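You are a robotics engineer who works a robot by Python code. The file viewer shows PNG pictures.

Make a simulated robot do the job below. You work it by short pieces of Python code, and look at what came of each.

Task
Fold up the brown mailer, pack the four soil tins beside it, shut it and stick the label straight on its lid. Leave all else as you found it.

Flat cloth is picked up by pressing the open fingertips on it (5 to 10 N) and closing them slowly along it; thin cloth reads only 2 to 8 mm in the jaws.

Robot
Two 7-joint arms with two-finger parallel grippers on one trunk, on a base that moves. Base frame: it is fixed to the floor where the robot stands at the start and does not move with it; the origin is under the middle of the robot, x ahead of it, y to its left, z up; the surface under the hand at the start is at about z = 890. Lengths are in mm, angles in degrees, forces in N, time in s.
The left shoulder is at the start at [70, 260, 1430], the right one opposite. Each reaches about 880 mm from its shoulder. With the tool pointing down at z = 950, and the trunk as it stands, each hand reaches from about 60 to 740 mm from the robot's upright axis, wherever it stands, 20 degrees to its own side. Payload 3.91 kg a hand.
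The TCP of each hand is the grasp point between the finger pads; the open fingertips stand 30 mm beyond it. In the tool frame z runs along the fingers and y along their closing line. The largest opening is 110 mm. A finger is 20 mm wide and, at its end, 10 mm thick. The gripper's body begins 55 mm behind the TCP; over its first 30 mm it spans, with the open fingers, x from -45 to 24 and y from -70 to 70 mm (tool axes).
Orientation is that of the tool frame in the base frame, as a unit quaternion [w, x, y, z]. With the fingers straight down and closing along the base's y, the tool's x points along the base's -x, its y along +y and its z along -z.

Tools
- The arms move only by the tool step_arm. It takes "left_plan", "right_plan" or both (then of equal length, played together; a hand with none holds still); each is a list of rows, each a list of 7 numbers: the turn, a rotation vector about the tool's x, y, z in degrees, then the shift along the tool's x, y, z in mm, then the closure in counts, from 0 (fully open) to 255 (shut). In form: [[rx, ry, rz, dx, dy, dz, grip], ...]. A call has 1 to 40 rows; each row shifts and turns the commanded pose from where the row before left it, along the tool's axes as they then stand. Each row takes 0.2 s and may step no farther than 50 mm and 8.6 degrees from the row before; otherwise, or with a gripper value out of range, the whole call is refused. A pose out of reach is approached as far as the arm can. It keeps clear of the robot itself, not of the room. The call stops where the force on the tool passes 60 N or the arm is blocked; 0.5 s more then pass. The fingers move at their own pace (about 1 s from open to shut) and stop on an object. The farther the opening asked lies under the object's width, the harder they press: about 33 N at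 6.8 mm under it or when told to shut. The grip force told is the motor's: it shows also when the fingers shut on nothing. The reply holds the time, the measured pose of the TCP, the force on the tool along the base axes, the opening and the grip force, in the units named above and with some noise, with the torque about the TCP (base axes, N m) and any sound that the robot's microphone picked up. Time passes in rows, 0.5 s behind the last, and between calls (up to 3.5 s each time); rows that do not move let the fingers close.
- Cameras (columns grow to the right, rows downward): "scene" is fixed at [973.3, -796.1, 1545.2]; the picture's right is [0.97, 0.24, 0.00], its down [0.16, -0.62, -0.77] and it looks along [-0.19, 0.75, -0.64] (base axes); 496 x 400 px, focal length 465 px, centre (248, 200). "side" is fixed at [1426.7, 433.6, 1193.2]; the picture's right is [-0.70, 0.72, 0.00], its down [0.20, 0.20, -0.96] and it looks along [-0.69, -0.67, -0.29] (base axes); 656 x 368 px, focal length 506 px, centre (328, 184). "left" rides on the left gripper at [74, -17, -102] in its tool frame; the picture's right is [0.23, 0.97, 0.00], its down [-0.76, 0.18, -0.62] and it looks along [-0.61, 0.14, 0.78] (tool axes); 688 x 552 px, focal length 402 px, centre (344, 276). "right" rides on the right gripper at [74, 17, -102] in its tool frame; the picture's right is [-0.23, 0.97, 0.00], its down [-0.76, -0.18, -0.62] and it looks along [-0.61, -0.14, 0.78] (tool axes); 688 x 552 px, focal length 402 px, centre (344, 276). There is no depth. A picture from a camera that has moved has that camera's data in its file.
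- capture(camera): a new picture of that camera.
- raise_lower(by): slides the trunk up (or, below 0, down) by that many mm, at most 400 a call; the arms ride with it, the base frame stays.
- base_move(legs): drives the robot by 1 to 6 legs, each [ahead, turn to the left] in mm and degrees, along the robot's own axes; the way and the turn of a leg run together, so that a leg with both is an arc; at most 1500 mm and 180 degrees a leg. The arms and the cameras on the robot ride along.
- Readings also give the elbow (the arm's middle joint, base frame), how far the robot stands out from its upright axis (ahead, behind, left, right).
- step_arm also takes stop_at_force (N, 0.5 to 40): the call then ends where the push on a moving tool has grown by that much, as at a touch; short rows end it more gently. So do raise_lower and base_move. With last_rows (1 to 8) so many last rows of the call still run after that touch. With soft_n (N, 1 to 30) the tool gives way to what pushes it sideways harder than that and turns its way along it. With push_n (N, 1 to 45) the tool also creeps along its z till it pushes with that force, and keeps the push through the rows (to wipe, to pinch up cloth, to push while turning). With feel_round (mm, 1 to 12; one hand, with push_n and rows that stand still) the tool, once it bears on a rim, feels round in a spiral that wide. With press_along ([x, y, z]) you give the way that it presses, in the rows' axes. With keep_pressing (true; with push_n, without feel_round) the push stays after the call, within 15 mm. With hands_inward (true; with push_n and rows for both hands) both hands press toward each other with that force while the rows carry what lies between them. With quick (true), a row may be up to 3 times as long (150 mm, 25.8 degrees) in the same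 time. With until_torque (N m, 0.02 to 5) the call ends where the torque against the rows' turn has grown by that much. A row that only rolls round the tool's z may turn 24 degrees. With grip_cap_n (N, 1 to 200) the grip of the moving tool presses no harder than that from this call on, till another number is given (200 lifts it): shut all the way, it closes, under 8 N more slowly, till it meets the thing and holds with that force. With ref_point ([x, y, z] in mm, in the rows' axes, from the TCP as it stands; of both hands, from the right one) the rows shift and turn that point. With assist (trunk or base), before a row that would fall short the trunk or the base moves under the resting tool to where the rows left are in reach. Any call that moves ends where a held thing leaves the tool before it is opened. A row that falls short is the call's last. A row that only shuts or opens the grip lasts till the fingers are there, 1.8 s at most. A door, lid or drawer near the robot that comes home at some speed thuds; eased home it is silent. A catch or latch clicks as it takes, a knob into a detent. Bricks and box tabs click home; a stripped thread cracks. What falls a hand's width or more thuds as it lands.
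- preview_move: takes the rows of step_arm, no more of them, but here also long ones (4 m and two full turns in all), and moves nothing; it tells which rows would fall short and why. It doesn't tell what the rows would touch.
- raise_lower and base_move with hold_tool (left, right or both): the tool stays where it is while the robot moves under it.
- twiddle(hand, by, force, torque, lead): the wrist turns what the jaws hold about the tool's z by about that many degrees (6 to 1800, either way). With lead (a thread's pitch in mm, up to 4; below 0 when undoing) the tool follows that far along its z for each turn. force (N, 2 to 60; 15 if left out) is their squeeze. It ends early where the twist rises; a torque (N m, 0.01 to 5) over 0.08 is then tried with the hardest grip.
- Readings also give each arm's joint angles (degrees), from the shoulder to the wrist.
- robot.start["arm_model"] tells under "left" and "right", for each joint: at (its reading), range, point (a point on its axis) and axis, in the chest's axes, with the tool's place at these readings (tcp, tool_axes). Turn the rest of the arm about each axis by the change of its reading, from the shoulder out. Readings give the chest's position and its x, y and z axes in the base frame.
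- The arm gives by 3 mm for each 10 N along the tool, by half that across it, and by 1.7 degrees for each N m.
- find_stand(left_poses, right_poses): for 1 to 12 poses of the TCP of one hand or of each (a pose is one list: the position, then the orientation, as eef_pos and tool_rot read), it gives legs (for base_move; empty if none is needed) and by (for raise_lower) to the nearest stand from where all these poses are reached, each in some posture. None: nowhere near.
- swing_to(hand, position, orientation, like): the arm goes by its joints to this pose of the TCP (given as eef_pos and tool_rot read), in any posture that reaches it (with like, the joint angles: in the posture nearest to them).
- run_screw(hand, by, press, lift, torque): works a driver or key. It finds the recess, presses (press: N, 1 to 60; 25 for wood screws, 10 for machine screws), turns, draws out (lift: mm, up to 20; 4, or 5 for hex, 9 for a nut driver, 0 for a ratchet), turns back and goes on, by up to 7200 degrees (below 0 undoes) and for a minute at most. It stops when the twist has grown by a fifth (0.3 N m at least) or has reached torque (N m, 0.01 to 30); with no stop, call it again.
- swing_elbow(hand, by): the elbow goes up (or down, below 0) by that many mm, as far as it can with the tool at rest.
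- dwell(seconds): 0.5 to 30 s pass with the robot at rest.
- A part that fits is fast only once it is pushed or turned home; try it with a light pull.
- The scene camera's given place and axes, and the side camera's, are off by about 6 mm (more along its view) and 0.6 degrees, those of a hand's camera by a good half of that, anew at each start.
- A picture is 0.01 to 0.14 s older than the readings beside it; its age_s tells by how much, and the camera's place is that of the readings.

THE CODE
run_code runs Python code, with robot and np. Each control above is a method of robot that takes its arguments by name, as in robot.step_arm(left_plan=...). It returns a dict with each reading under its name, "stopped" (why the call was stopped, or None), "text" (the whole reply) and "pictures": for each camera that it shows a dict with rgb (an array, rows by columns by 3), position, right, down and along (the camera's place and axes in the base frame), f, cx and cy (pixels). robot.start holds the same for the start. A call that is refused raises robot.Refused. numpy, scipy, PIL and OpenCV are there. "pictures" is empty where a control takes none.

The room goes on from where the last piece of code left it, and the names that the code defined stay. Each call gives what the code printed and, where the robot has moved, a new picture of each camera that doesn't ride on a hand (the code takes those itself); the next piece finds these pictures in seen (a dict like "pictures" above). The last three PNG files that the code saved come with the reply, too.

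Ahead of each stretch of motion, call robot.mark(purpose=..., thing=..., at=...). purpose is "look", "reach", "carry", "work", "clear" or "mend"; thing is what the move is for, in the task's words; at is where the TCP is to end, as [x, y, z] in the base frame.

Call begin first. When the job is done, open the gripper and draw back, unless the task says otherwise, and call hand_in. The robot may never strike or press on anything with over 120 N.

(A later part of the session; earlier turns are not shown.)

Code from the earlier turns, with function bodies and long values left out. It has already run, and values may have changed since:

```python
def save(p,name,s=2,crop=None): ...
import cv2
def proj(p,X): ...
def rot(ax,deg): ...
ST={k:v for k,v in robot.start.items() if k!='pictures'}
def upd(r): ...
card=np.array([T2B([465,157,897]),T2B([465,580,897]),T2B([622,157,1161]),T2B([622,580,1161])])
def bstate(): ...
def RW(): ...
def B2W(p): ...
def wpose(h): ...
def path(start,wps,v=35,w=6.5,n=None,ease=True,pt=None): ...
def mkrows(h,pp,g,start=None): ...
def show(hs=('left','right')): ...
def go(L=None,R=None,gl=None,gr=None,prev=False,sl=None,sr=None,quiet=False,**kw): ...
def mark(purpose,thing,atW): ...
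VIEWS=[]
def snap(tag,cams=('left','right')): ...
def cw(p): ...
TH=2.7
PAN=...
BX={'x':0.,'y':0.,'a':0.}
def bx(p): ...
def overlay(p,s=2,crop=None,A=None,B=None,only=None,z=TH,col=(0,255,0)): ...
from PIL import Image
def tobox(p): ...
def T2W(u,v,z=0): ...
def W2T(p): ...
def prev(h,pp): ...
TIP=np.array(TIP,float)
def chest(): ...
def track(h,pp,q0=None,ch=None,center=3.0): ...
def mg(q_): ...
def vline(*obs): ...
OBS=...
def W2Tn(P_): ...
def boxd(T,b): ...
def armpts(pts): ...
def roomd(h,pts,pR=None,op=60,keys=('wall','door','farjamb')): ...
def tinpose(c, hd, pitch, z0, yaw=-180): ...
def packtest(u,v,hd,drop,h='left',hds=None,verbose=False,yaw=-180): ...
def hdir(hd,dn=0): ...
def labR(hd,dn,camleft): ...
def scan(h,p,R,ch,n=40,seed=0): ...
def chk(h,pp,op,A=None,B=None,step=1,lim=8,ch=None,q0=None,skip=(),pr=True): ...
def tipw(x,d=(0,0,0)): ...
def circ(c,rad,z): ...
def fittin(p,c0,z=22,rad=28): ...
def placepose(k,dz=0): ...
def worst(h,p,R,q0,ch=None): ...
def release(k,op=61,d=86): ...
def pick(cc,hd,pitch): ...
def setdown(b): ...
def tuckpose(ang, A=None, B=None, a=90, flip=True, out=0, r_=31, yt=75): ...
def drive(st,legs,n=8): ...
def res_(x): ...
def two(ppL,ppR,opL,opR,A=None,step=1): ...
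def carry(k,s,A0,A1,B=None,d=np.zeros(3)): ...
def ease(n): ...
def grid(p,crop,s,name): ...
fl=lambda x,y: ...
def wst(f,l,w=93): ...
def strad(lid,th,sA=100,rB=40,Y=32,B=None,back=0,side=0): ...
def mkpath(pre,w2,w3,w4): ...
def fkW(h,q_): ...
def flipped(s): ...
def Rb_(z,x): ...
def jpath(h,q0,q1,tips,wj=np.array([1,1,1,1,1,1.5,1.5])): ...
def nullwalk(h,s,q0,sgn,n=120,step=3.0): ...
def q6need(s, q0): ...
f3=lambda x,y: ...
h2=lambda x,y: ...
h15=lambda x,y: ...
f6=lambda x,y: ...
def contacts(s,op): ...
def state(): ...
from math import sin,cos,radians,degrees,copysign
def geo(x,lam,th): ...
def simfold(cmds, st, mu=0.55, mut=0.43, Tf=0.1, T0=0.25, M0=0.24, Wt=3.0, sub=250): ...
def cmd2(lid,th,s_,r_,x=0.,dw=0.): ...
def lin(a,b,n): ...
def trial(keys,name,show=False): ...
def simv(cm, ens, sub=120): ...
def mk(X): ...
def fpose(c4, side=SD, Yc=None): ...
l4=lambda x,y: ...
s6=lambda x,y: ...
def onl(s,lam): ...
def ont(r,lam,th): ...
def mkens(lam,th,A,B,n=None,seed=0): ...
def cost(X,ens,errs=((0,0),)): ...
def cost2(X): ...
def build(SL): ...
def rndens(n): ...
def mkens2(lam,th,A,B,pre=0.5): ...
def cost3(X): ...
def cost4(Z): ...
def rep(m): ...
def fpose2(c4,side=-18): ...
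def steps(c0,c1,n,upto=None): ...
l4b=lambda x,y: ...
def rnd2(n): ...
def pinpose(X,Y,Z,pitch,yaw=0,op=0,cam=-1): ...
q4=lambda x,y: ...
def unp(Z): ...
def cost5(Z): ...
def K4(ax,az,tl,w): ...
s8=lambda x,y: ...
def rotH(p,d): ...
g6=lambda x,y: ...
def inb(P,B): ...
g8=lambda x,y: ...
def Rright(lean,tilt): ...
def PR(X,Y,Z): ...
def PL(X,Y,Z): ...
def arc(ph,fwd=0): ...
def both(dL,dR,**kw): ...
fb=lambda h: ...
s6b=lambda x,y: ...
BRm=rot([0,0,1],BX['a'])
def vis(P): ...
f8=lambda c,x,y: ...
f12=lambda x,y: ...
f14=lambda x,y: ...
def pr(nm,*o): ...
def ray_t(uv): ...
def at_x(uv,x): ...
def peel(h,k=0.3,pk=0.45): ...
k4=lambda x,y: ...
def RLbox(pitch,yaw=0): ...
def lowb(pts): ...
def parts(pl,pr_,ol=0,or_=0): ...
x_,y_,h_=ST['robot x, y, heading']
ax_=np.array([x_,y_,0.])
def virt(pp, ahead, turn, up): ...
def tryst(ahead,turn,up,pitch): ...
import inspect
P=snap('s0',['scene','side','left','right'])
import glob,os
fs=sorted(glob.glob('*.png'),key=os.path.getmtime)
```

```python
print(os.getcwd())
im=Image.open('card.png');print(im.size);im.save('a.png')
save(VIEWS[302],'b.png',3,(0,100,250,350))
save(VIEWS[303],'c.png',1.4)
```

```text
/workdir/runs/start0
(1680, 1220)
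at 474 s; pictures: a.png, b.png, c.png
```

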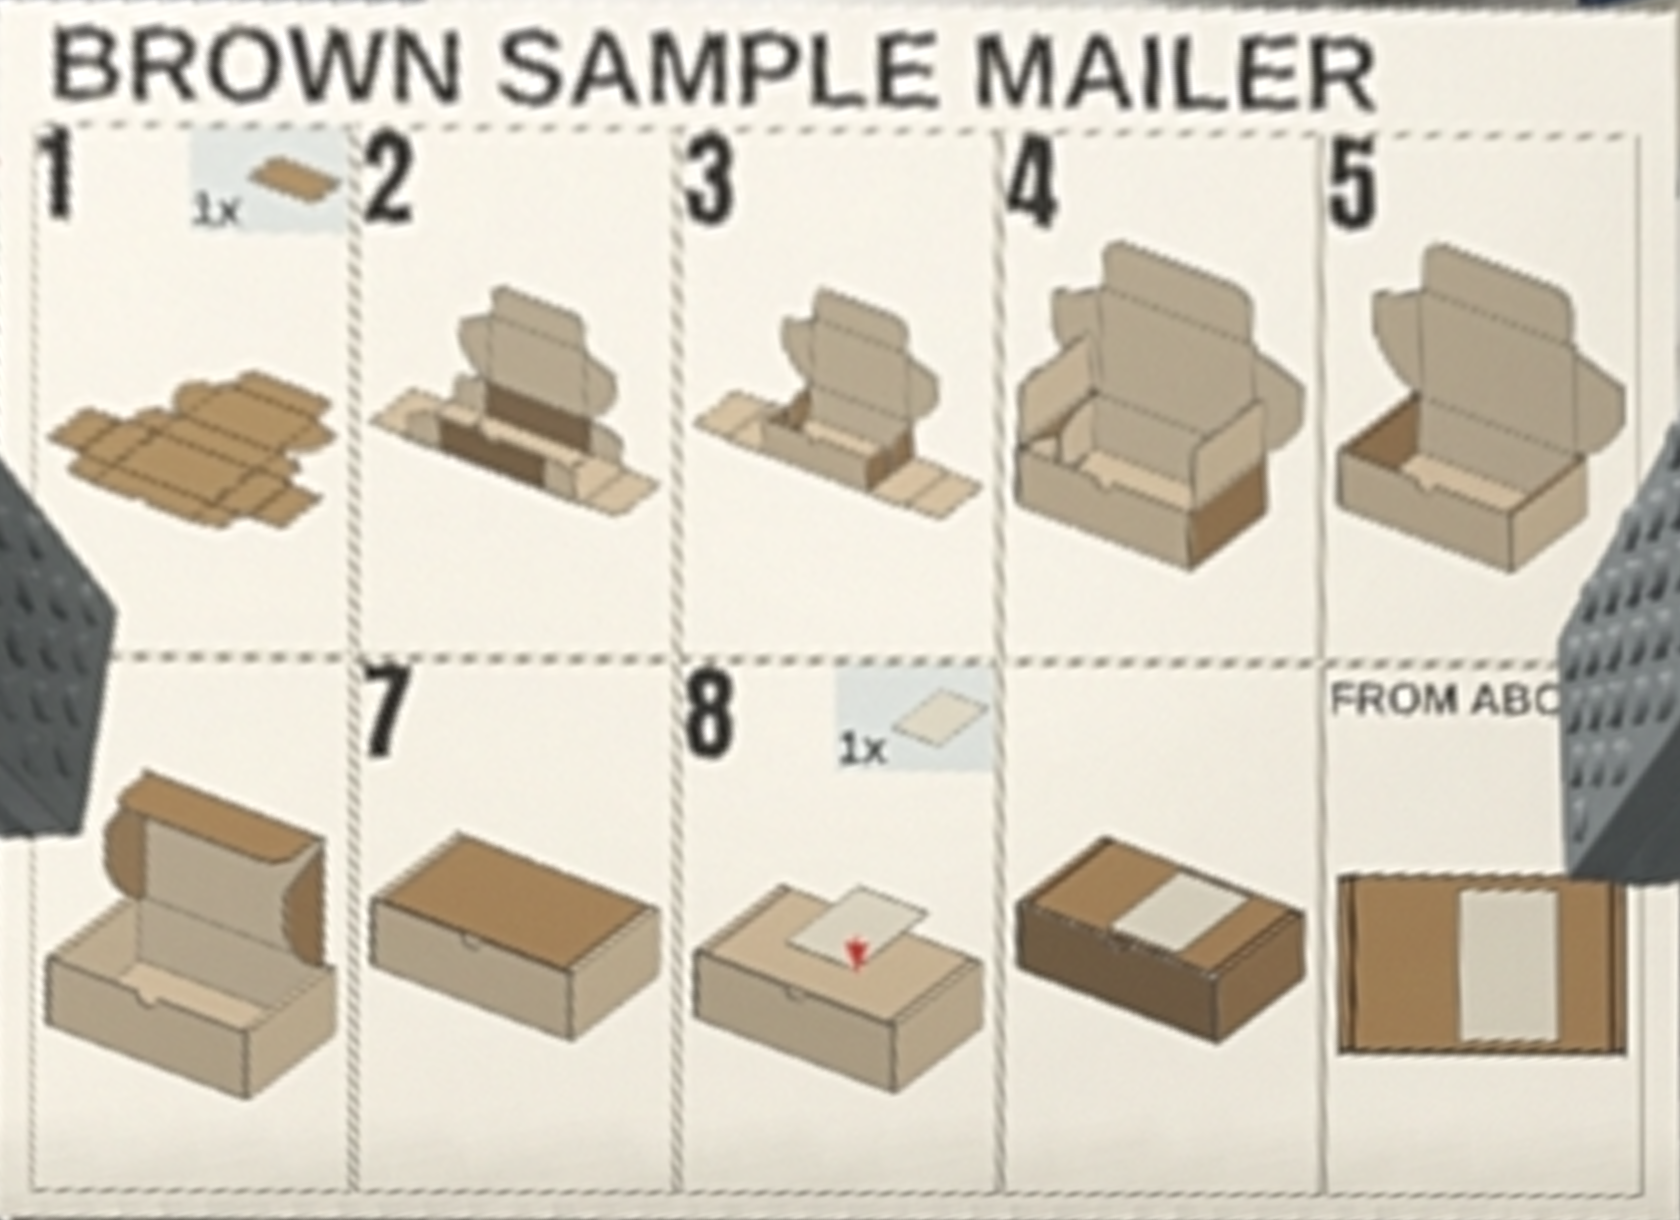

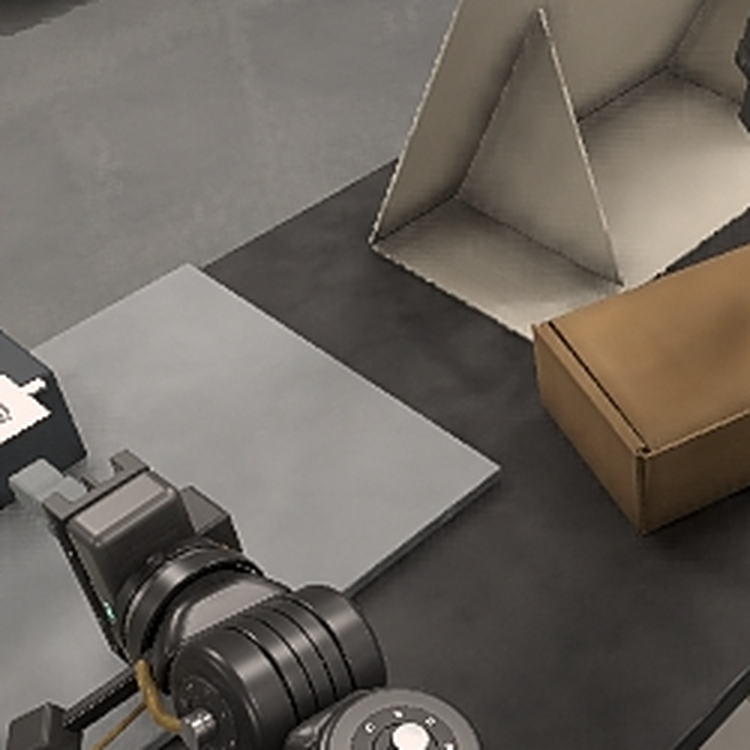

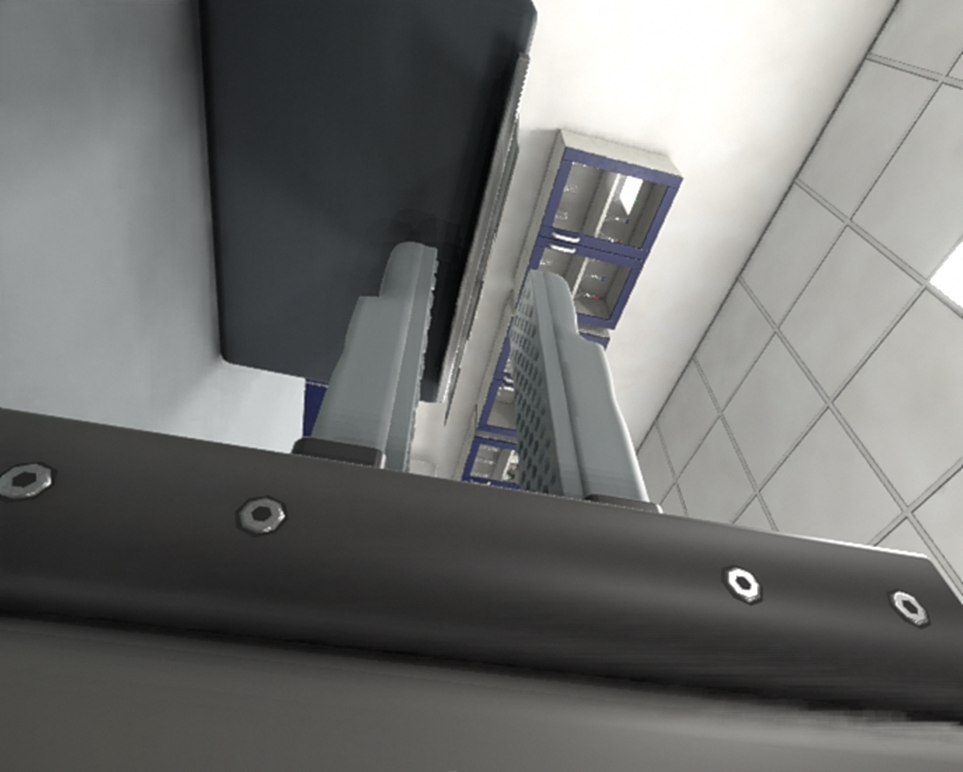

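```python
print(robot.start['stands out'],ax_,h_,ST['robot x, y, heading'])
def chest_after(ahead,turn,up=0):
    c,A_=chest();x,y,h=ST['robot x, y, heading'];a0=np.array([x,y,0.]);Rz=rot([0,0,1],turn)
    fw=np.array([cos(radians(h+turn/2)),sin(radians(h+turn/2)),0])
    return a0+fw*ahead+Rz@(c-a0)+[0,0,up],Rz@A_
sL=wpose('left');sR=wpose('right')
for h,s in (('left',sL),('right',sR)):
    q=ST[h+'_joint angles']
    for f in np.linspace(0,1,9):
        q,e,pts=track(h,[s,s],q,chest_after(45*f,-16*f))[-1]
        P_,r_=armpts(pts);T=W2Tn(P_)
        print(h,f,q.round().astype(int).tolist(),round(e,1),'mg',mg(q).min().round(),'room',int(roomd(h,pts)),'minZ',int((T[:,2]-r_).min()),'elbow',W2T(pts[3]).round())
    globals()['qa_'+h]=q
pp=virt([sR],45,-16,0);prev('right',path(sR,[(pp[0][0],pp[0][1])]))
pp=virt([sL],45,-16,0);prev('left',path(sL,[(pp[0][0],pp[0][1])]))
```

```text
[650.0, 284.0, 323.0, 569.0] [1213.9 -646.3    0. ] 129.9 [1213.9, -646.3, 129.9]
left 0.0 [24, 19, -25, 78, 39, -25, -72] 0.0 mg 42.0 room 135 minZ 73 elbow [ 997. -322.  145.]
left 0.125 [21, 21, -23, 81, 41, -26, -72] 0.0 mg 43.0 room 130 minZ 70 elbow [ 992. -328.  142.]
left 0.25 [18, 23, -22, 84, 42, -27, -72] 0.0 mg 42.0 room 125 minZ 67 elbow [ 988. -332.  140.]
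left 0.375 [15, 25, -20, 87, 43, -29, -72] 0.0 mg 41.0 room 120 minZ 66 elbow [ 983. -337.  139.]
left 0.5 [12, 27, -19, 90, 45, -29, -71] 0.0 mg 39.0 room 115 minZ 66 elbow [ 978. -341.  139.]
left 0.625 [9, 28, -16, 93, 45, -30, -72] 0.0 mg 39.0 room 114 minZ 64 elbow [ 977. -343.  137.]
left 0.75 [5, 29, -12, 95, 45, -30, -73] 0.0 mg 39.0 room 115 minZ 62 elbow [ 978. -341.  134.]
left 0.875 [1, 29, -8, 98, 45, -30, -73] 0.0 mg 39.0 room 116 minZ 60 elbow [ 979. -340.  132.]
left 1.0 [-2, 29, -4, 100, 44, -30, -73] 0.0 mg 40.0 room 118 minZ 59 elbow [ 980. -339.  131.]
right 0.0 [90, 3, -103, 64, -66, -12, 54] 0.0 mg 18.0 room 603 minZ 237 elbow [1084.  329.  456.]
right 0.125 [89, 1, -102, 62, -66, -12, 53] 0.0 mg 18.0 room 603 minZ 237 elbow [1086.  325.  455.]
right 0.25 [89, -2, -102, 60, -66, -11, 52] 0.0 mg 18.0 room 603 minZ 237 elbow [1089.  322.  453.]
right 0.375 [89, -5, -101, 58, -67, -11, 50] 0.0 mg 17.0 room 603 minZ 237 elbow [1091.  318.  451.]
right 0.5 [88, -7, -101, 56, -67, -12, 49] 0.0 mg 16.0 room 603 minZ 237 elbow [1094.  313.  448.]
right 0.625 [88, -10, -100, 54, -67, -12, 47] 0.0 mg 13.0 room 603 minZ 237 elbow [1096.  309.  446.]
right 0.75 [87, -13, -99, 52, -67, -12, 45] 0.0 mg 10.0 room 603 minZ 237 elbow [1099.  304.  443.]
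right 0.875 [87, -15, -98, 49, -68, -13, 43] 0.0 mg 8.0 room 603 minZ 237 elbow [1102.  298.  440.]
right 1.0 [86, -18, -97, 47, -68, -13, 41] 0.0 mg 5.0 room 603 minZ 236 elbow [1104.  293.  437.]
right 7 every row is in reach
left 9 every row is in reach
at 474 s; pictures: scene, side
```

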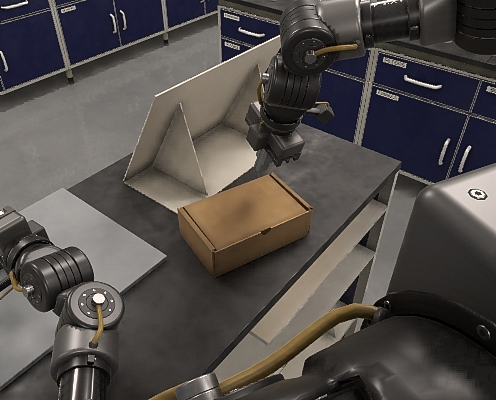

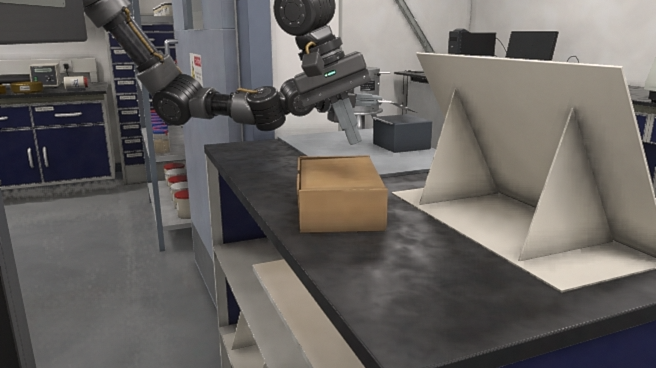

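```python
Rp=RLbox(5)
mark('carry','label',bx([40,21.5,122])-Rp@TIP)
r=upd(robot.base_move(legs=[[45,-16]],hold_tool='both',stop_at_force=12))
print(r['stopped'],r['text'][:300]);show();print(bstate(),ST['stands out'],ST['trunk travel left (down, up)'])
print(W2T(wpose('left')[0]+wpose('left')[1]@TIP),tobox(wpose('right')[0]+wpose('right')[1]@TIP))
P=snap('turned',['left','right','side','scene'])
Image.fromarray(overlay(P['right'],1.5,only=['lid','F','sL','sR'])).save('a.png');save(P['left'],'b.png',1.2)
```

```text
None t: 477.8
left_eef_pos: [446.4, -371.1, 1029.2]
left_tool_rot: [-0.368, -0.407, 0.616, 0.565]
left_ft_force: [0.6, 0.7, 0.4]
left_wrist_torque: [-0.01, 0.01, 0.01]
left_gripper_width: 0.2
left_gripper_force: 33.1
left_joint angles: [-1.9, 32.1, -8.8, 99.9, 48.9, -31.2, -71.0]
left_elbow: [740.9, -711
left tcp [250.7 409.6 137.9] tip [280.5 411.3 135.2] z [0.99, 0.06, -0.09] x [-0.06, 1.0, -0.01] F [-0.2 -0.9  0.4] op 0.2 33.1 q [-2, 32, -9, 100, 49, -31, -71]
right tcp [ 30.4  -6.  157.8] tip [ 40.7  -9.2 129.8] z [0.34, -0.11, -0.93] x [-0.29, -0.96, 0.0] F [-0.3  0.2 -0.4] op 0.0 7.9 q [91, -19, -110, 52, -61, -3, 51]
(np.float64(1338.9), np.float64(-69.5), 137.7) [654.0, 284.0, 616.0, 333.0] [-866.0, 74.0]
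[ 529.4 -157.7  135.2] [-22.5  50.5 130.3]
at 478 s; pictures: scene, side, a.png, b.png
```

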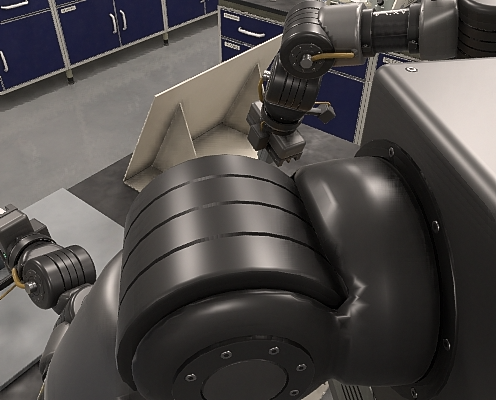

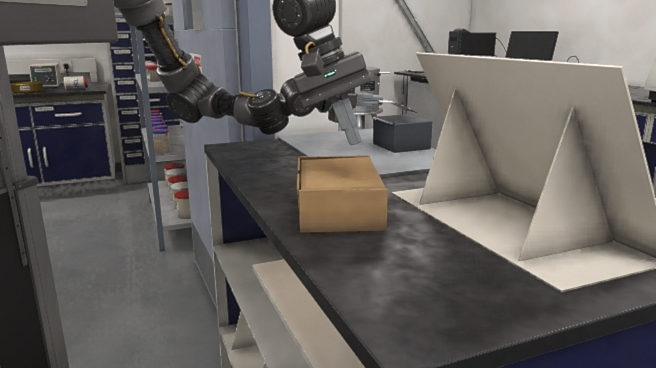

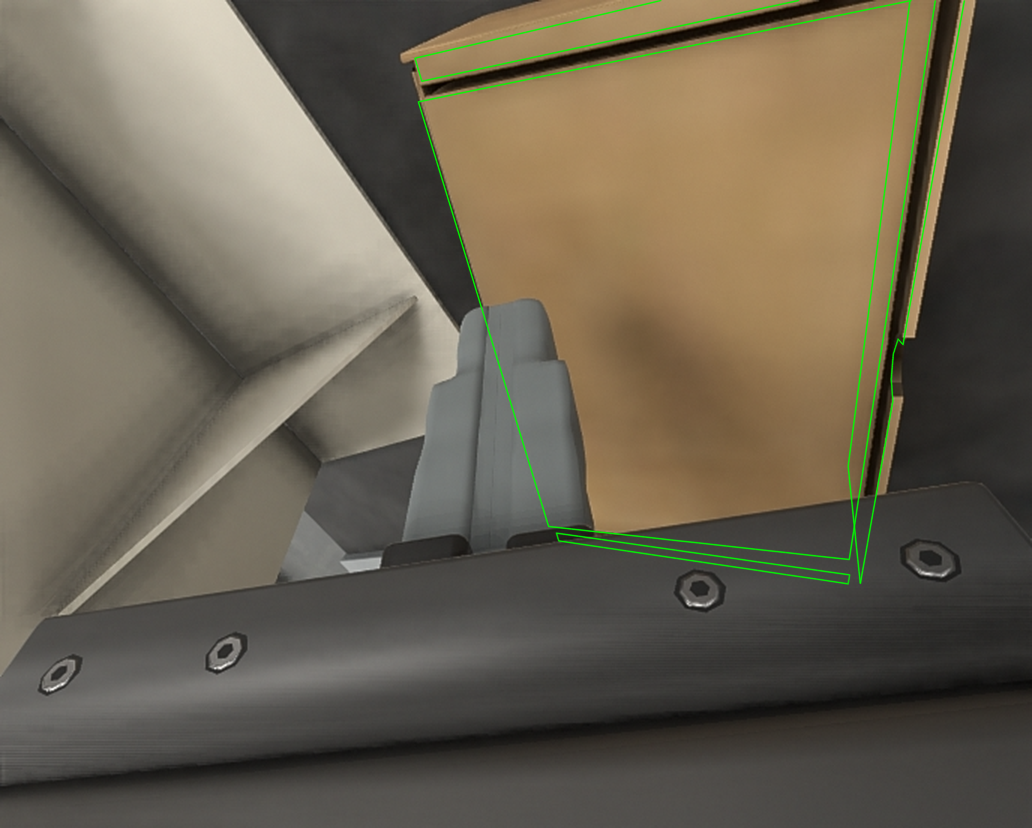

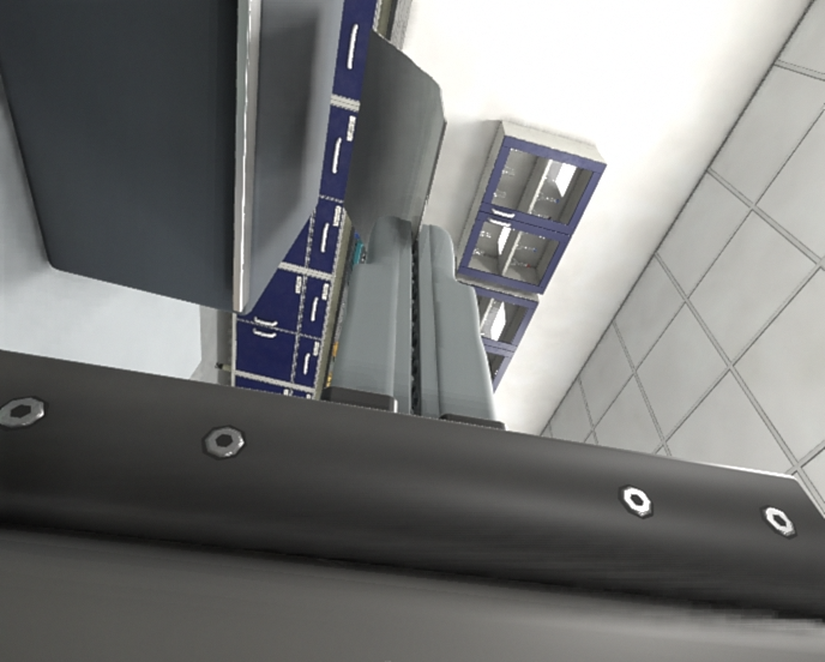

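```python
sL=wpose('left');sR=wpose('right')
Rp=RLbox(5)
def labpts(pose_,droop=True):
    zs=[15,53.3,90,126.5];ys=[0,0,-9,-25] if droop else [0]*4
    X=np.array([[1.5+s*38.5,y,z] for z,y in zip(zs,ys) for s in (-1,1)]);return X@pose_[1].T+pose_[0]
ppL=path(sL,[(T2W(700,-20,140),labR(176,5,True)),(bx([42,-50,130]),Rp),(bx([39,22,120]),Rp)],v=38,w=6,pt=TIP)
RR=Rright(-25,-25)
ppR=path(sR,[(bx([-20,72,135]),RR)],n=10,pt=TIP)
prev('left',ppL+path(ppL[-1],[(bx([42,22,86]),Rp),(bx([80,22,88]),Rp)],pt=TIP));prev('right',ppR)
t_=chk('left',ppL,0,step=2)
for i in range(0,len(ppL),2):
    X=labpts(ppL[i]);T=W2Tn(X);print(i,'label-stand',int(boxd(T,OBS['stand']).min()),'block',int(boxd(T,OBS['block']).min()),'lowZ',X[:,2].min().round())
chk('right',ppR,0,step=3);two(ppL,ppR,0,0)
def simcam(h,pR,ref):
    c=cw(ref);p0,R0=B2W(ref['tcp'][0]),RW().T@ref['tcp'][1];D=pR[1]@R0.T;o=dict(c)
    o.update(position=pR[0]+D@(c['position']-p0),right=D@c['right'],down=D@c['down'],along=D@c['along']);return o
c=simcam('right',ppR[-1],P['right'])
im=P['right']['rgb'].copy()//2
def poly(im,c,X,col,cl=True,s=1,off=(0,0)):
    uv=(proj(c,X)-off)*s;cv2.polylines(im,[np.round(np.clip(uv,-2e4,2e4)*8).astype(np.int32)],cl,col,1,cv2.LINE_AA,3)
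poly(im,c,np.array([bx(p) for p in [(-65,-95,71),(65,-95,66),(65,95,66),(-65,95,71)]]),(0,255,0))
poly(im,c,np.array([bx(p) for p in [(-57,-18,71),(57,-18,66),(57,59,66),(-57,59,71)]]),(0,255,255))
poly(im,c,labpts(ppL[-1])[[0,2,4,6,7,5,3,1]],(255,255,255))
poly(im,c,labpts((bx([39,22,105])-Rp@TIP,Rp))[[0,2,4,6,7,5,3,1]],(255,0,255))
save(im,'a.png',1.4);print(tobox(c['position']))
print([ (W2T(p+R@TIP).round(0).tolist()) for p,R in ppL[::3]], W2T(bx([0,0,0])), np.degrees(np.arctan2(*(W2T(bx([-100,0,0]))-W2T(bx([0,0,0])))[[1,0]])))
```

```text
left 19 every row is in reach
right 10 every row is in reach
0 [ 547. -147.  136.] q [-3, 28, -7, 103, 49, -30, -76] e 0.0 arm-box 182 arm-room 121 hand-room 43 []
2 [ 591. -116.  138.] q [-4, 19, -5, 110, 49, -28, -88] e 0.0 arm-box 153 arm-room 163 hand-room 58 []
4 [641. -77. 140.] q [-5, 11, -8, 115, 53, -24, -98] e 0.0 arm-box 126 arm-room 211 hand-room 100 []
6 [691. -29. 140.] q [-6, 3, -14, 118, 56, -19, -107] e 0.0 arm-box 96 arm-room 238 hand-room 159 []
8 [741.  24. 139.] q [-7, -1, -22, 119, 58, -15, -111] e 0.0 arm-box 90 arm-room 254 hand-room 224 []
10 [785.  81. 135.] q [-7, -3, -30, 117, 60, -12, -112] e 0.0 arm-box 101 arm-room 275 hand-room 291 []
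12 [815. 135. 130.] q [-4, -5, -36, 112, 60, -10, -112] e 0.0 arm-box 107 arm-room 288 hand-room 347 []
14 [832. 184. 123.] q [0, -9, -39, 103, 63, -7, -110] e 0.0 arm-box 104 arm-room 298 hand-room 392 []
0 label-stand 259 block 18 lowZ 102.0
2 label-stand 227 block 20 lowZ 105.0
4 label-stand 185 block 22 lowZ 106.0
6 label-stand 136 block 61 lowZ 107.0
8 label-stand 75 block 135 lowZ 105.0
10 label-stand 63 block 213 lowZ 101.0
12 label-stand 75 block 281 lowZ 97.0
14 label-stand 89 block 331 lowZ 90.0
0 [789. 253. 131.] q [88, -17, -101, 51, -64, -9, 45] e 0.0 arm-box 169 arm-room 158 hand-room 412 []
3 [792. 259. 132.] q [85, -9, -95, 58, -61, -11, 40] e 0.0 arm-box 167 arm-room 171 hand-room 426 []
6 [795. 265. 134.] q [82, -2, -91, 63, -56, -7, 34] e 0.0 arm-box 161 arm-room 184 hand-room 435 []
9 [798. 271. 135.] q [80, 2, -89, 64, -52, -3, 30] e 0.0 arm-box 157 arm-room 192 hand-room 442 []
hands [291, 282, 272, 262, 251, 240, 228, 212, 194, 174, 154, 131, 112, 93, 74, 59]
[ 31.7 193.1 199.7]
[[547.0, -147.0, 136.0], [615.0, -98.0, 139.0], [691.0, -29.0, 140.0], [764.0, 52.0, 137.0], [815.0, 135.0, 130.0], [837.0, 204.0, 120.0]] [792.4 196.    0. ] 160.40738292225493
at 478 s; pictures: scene, side, a.png
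```

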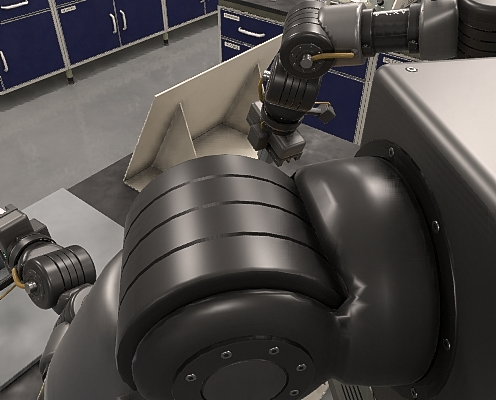

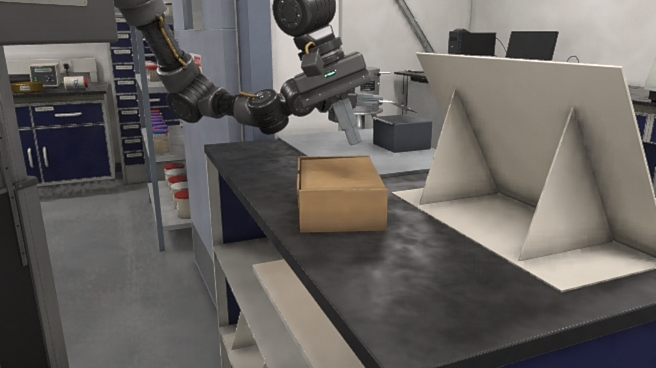

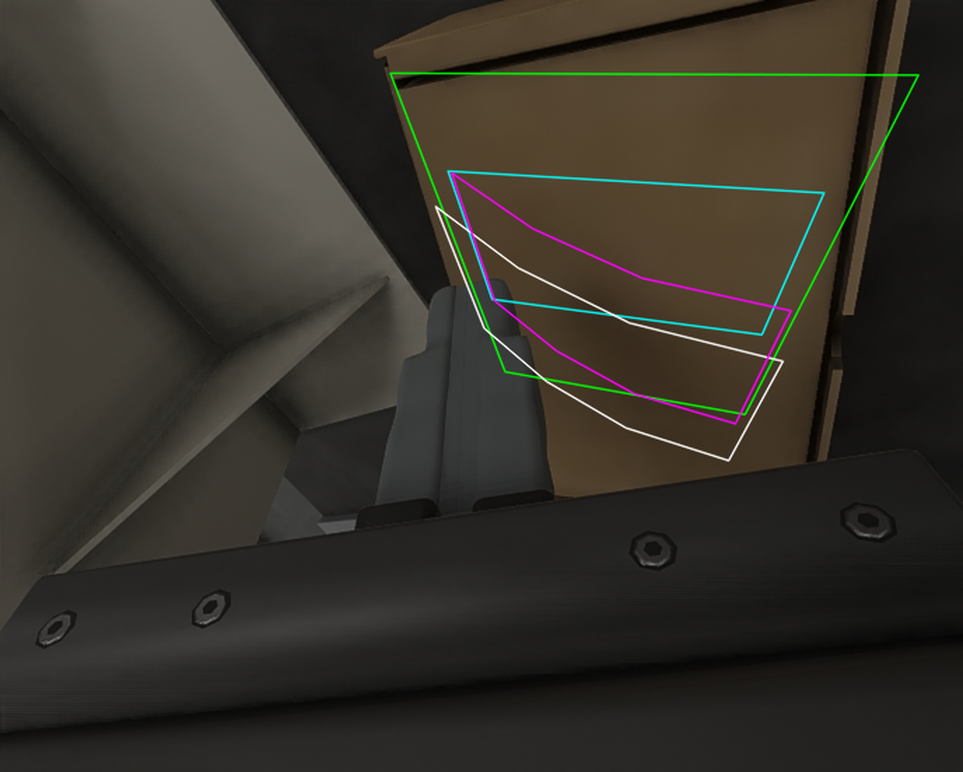

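```python
ppR=path(sR,[(bx([-32,45,134]),RR)],n=10,pt=TIP)
prev('right',ppR);two(ppL,ppR,0,0,step=3);print(parts(ppL[-1],ppR[-1]))
tR=chk('right',ppR,0,step=9);print(mg(tR[-1][0]).round())
ok=robot.preview_move(right_plan=mkrows('right',ppR,255))['text'].startswith('every')
dmin=min([x[2] for x in parts(ppL[-1],ppR[-1])] or [60])
if ok and dmin>30:
    mark('carry','label',ppL[-1][0])
    r=go(ppL,ppR,gl=255,gr=255)
    r=upd(robot.dwell(seconds=0.8))
    for h in('left','right'): print(h,tobox(wpose(h)[0]+wpose(h)[1]@TIP),(BRm.T@wpose(h)[1]).round(3).tolist())
    P=snap('labhover',['left','right','side'])
    Image.fromarray(overlay(P['right'],1.8,only=['lid','F','sL','sR'])).save('a.png');save(P['left'],'b.png',1.4);save(P['side'],'c.png',5,(260,90,440,240))
```

```text
right 10 every row is in reach
hands [290, 254, 212, 155, 99, 54]
[('f+', 'f+', 52), ('f+', 'body', 55), ('f-', 'f+', 57), ('body', 'body', 58)]
0 [787. 251. 131.] q [88, -17, -101, 51, -64, -9, 45] e 0.0 arm-box 169 arm-room 157 hand-room 410 []
9 [777. 249. 134.] q [80, -3, -88, 58, -52, -3, 29] e 0.0 arm-box 153 arm-room 171 hand-room 413 []
[ 90.  20.  59.  56.  32. 112. 143.]
rows 16 t 482.4 stopped: None {"left joints allow a turn about the tool's z of": [70.0, 0.0], "right joints allow a turn about the tool's z of": [190.0, -240.0], 'stops so far': '1, the hardest at 104 N'}
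left tcp [-38.4  44.5 124. ] tip [ -9.7  35.9 121.4] z [0.95, -0.29, -0.09] x [0.29, 0.96, 0.0] F [ 1.  -0.  -0.4] op 0.2 33.5 q [6, -8, -47, 97, 72, -10, -106]
right tcp [ 37.9 -14.4 157.3] tip [ 52.7  -5.8 132.6] z [0.49, 0.29, -0.82] x [-0.1, -0.92, -0.38] F [-0.2 -0.5  0.2] op 0.0 7.7 q [86, -3, -103, 62, -42, 4, 40]
left [ 39.2  22.3 121. ] [[0.001, -0.089, -0.996], [-1.0, -0.0, -0.001], [-0.0, 0.996, -0.089]]
right [-33.1  44.2 132.8] [[-0.177, 0.905, -0.388], [0.909, -0.001, -0.418], [-0.378, -0.426, -0.822]]
at 483 s; pictures: scene, side, a.png, b.png, c.png
```

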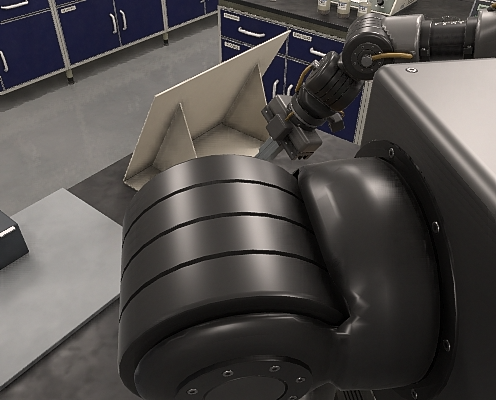

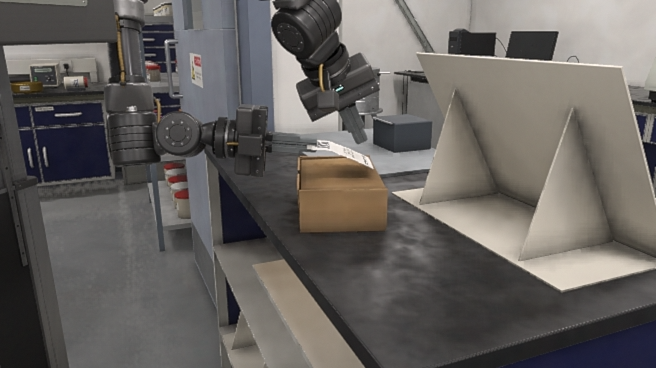

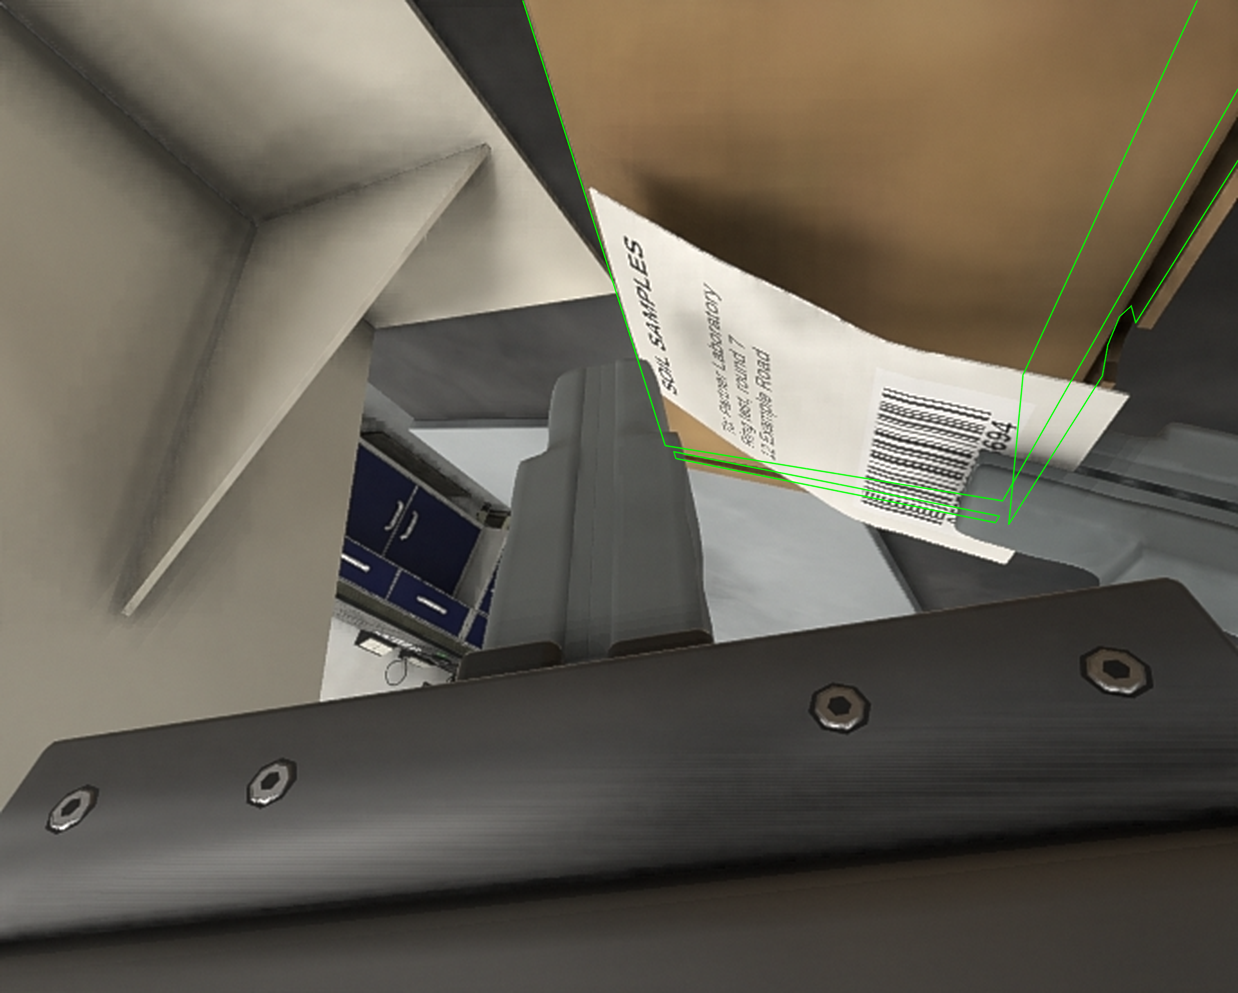

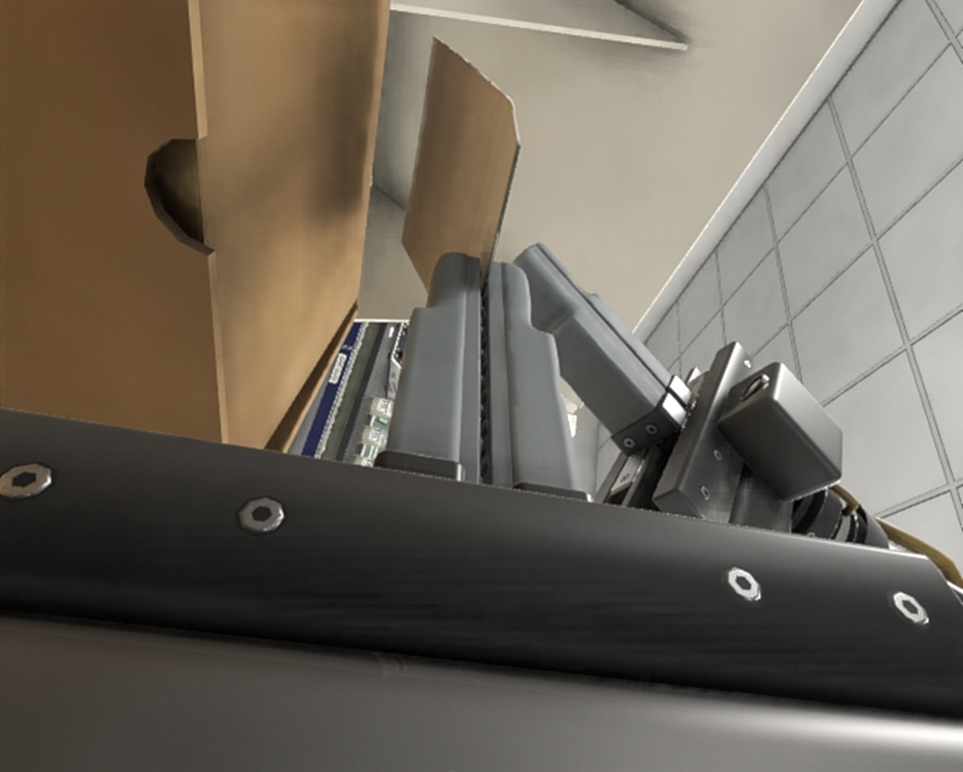

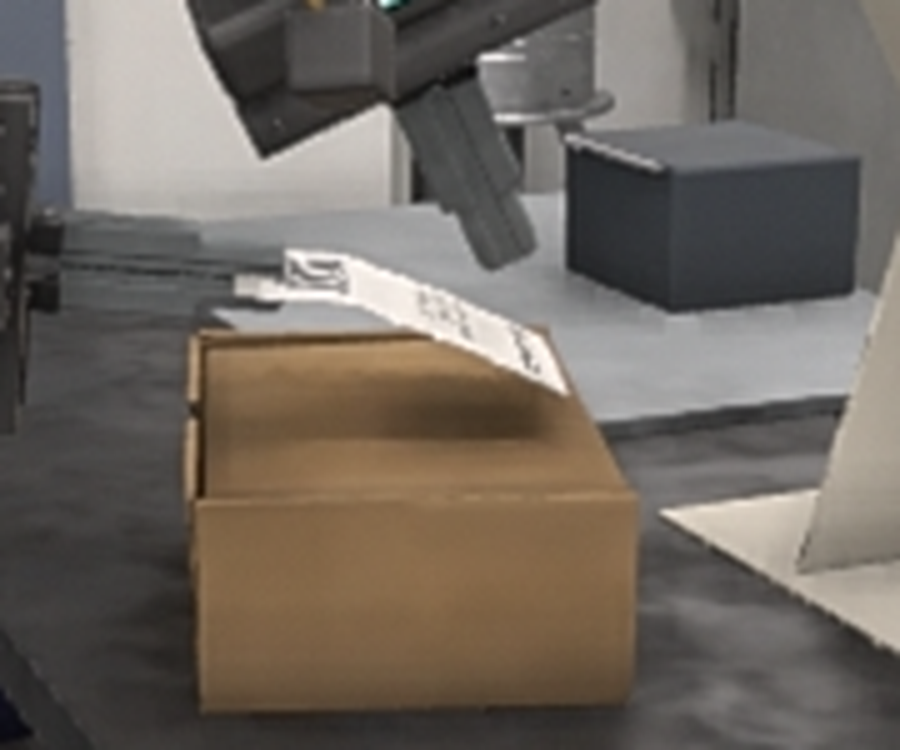

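```python
from scipy.optimize import least_squares
from scipy.ndimage import map_coordinates,gaussian_filter
def labmodel(v):
    x,y,z,yaw,roll,a1,a2,a3,Wd,Ln=v
    Rm=rot([0,0,1],yaw)@rot([1,0,0],roll);pts=[np.zeros(3)]
    for a in (a1,a2,a3): pts.append(pts[-1]+Ln/3*np.array([-cos(radians(a)),0,-sin(radians(a))]))
    X=np.array([[p+[0,s*Wd/2,0] for s in (-1,1)] for p in pts])
    return X@Rm.T+[x,y,z]   # [4 rows near->far][2: -Y,+Y] box frame
bxn=lambda X:np.asarray(X,float)@rot([0,0,1],BX['a']).T+[BX['x'],BX['y'],0]
cR,cL,cS=cw(P['right']),cw(P['left']),cw(P['side'])
obs=[(cR,3,1,591/1.8,187/1.8),(cR,0,1,1130/1.8,395/1.8),(cR,0,0,1005/1.8,563/1.8),(cR,1,1,888/1.8,341/1.8),(cR,1,0,862/1.8,520/1.8),
(cL,3,0,435/1.4,36/1.4),(cL,2,0,513/1.4,102/1.4),(cL,1,0,520/1.4,145/1.4),(cL,3,1,402/1.4,240/1.4),(cS,3,1,260+567/5,90+394/5),(cS,0,1,260+235/5,90+297/5)]
def res(v):
    X=labmodel(v);return np.concatenate([proj(c,bxn(X[i,j]))-[u-.5,w-.5] for c,i,j,u,w in obs])
s_=least_squares(res,[54,21,122,0,0,5,20,30,77,115]);print(s_.x.round(1),res(s_.x).reshape(-1,2).round(1).tolist());LV=s_.x
print(labmodel(LV).round(1).reshape(4,6))
def drawlab(p,v,s,crop,name,extra=()):
    im=np.array(Image.fromarray(p['rgb']).crop(crop).resize((int((crop[2]-crop[0])*s),int((crop[3]-crop[1])*s)),Image.BICUBIC));c=cw(p)
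    off=np.array(crop[:2])-0.5+0.5/s
    if v is not None:
        X=bxn(labmodel(v));poly(im,c,np.vstack([X[:,0],X[::-1,1]]),(255,0,255),True,s,off)
        for i in (1,2): poly(im,c,X[i],(255,0,255),False,s,off)
    for E in extra: poly(im,c,bxn(E),(0,255,0),False,s,off)
    Image.fromarray(im).save(name)
drawlab(P['right'],LV,3.5,(300,70,688,330),'a.png');drawlab(P['left'],LV,4,(220,0,420,240),'b.png');drawlab(P['side'],LV,8,(280,125,400,200),'c.png')
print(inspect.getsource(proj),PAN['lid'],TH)
```

```text
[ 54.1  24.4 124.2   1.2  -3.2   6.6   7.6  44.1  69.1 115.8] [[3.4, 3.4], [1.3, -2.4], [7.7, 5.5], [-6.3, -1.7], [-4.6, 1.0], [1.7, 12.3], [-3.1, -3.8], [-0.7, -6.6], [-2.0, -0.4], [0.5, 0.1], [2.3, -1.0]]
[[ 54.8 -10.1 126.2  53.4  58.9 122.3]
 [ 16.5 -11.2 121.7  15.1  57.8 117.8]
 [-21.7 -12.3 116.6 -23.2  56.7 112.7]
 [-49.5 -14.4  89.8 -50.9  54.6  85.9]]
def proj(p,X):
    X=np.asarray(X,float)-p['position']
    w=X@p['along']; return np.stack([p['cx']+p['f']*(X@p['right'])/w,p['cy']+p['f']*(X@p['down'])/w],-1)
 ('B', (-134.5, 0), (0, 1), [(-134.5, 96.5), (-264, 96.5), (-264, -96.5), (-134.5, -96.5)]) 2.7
at 483 s; pictures: a.png, b.png, c.png
```

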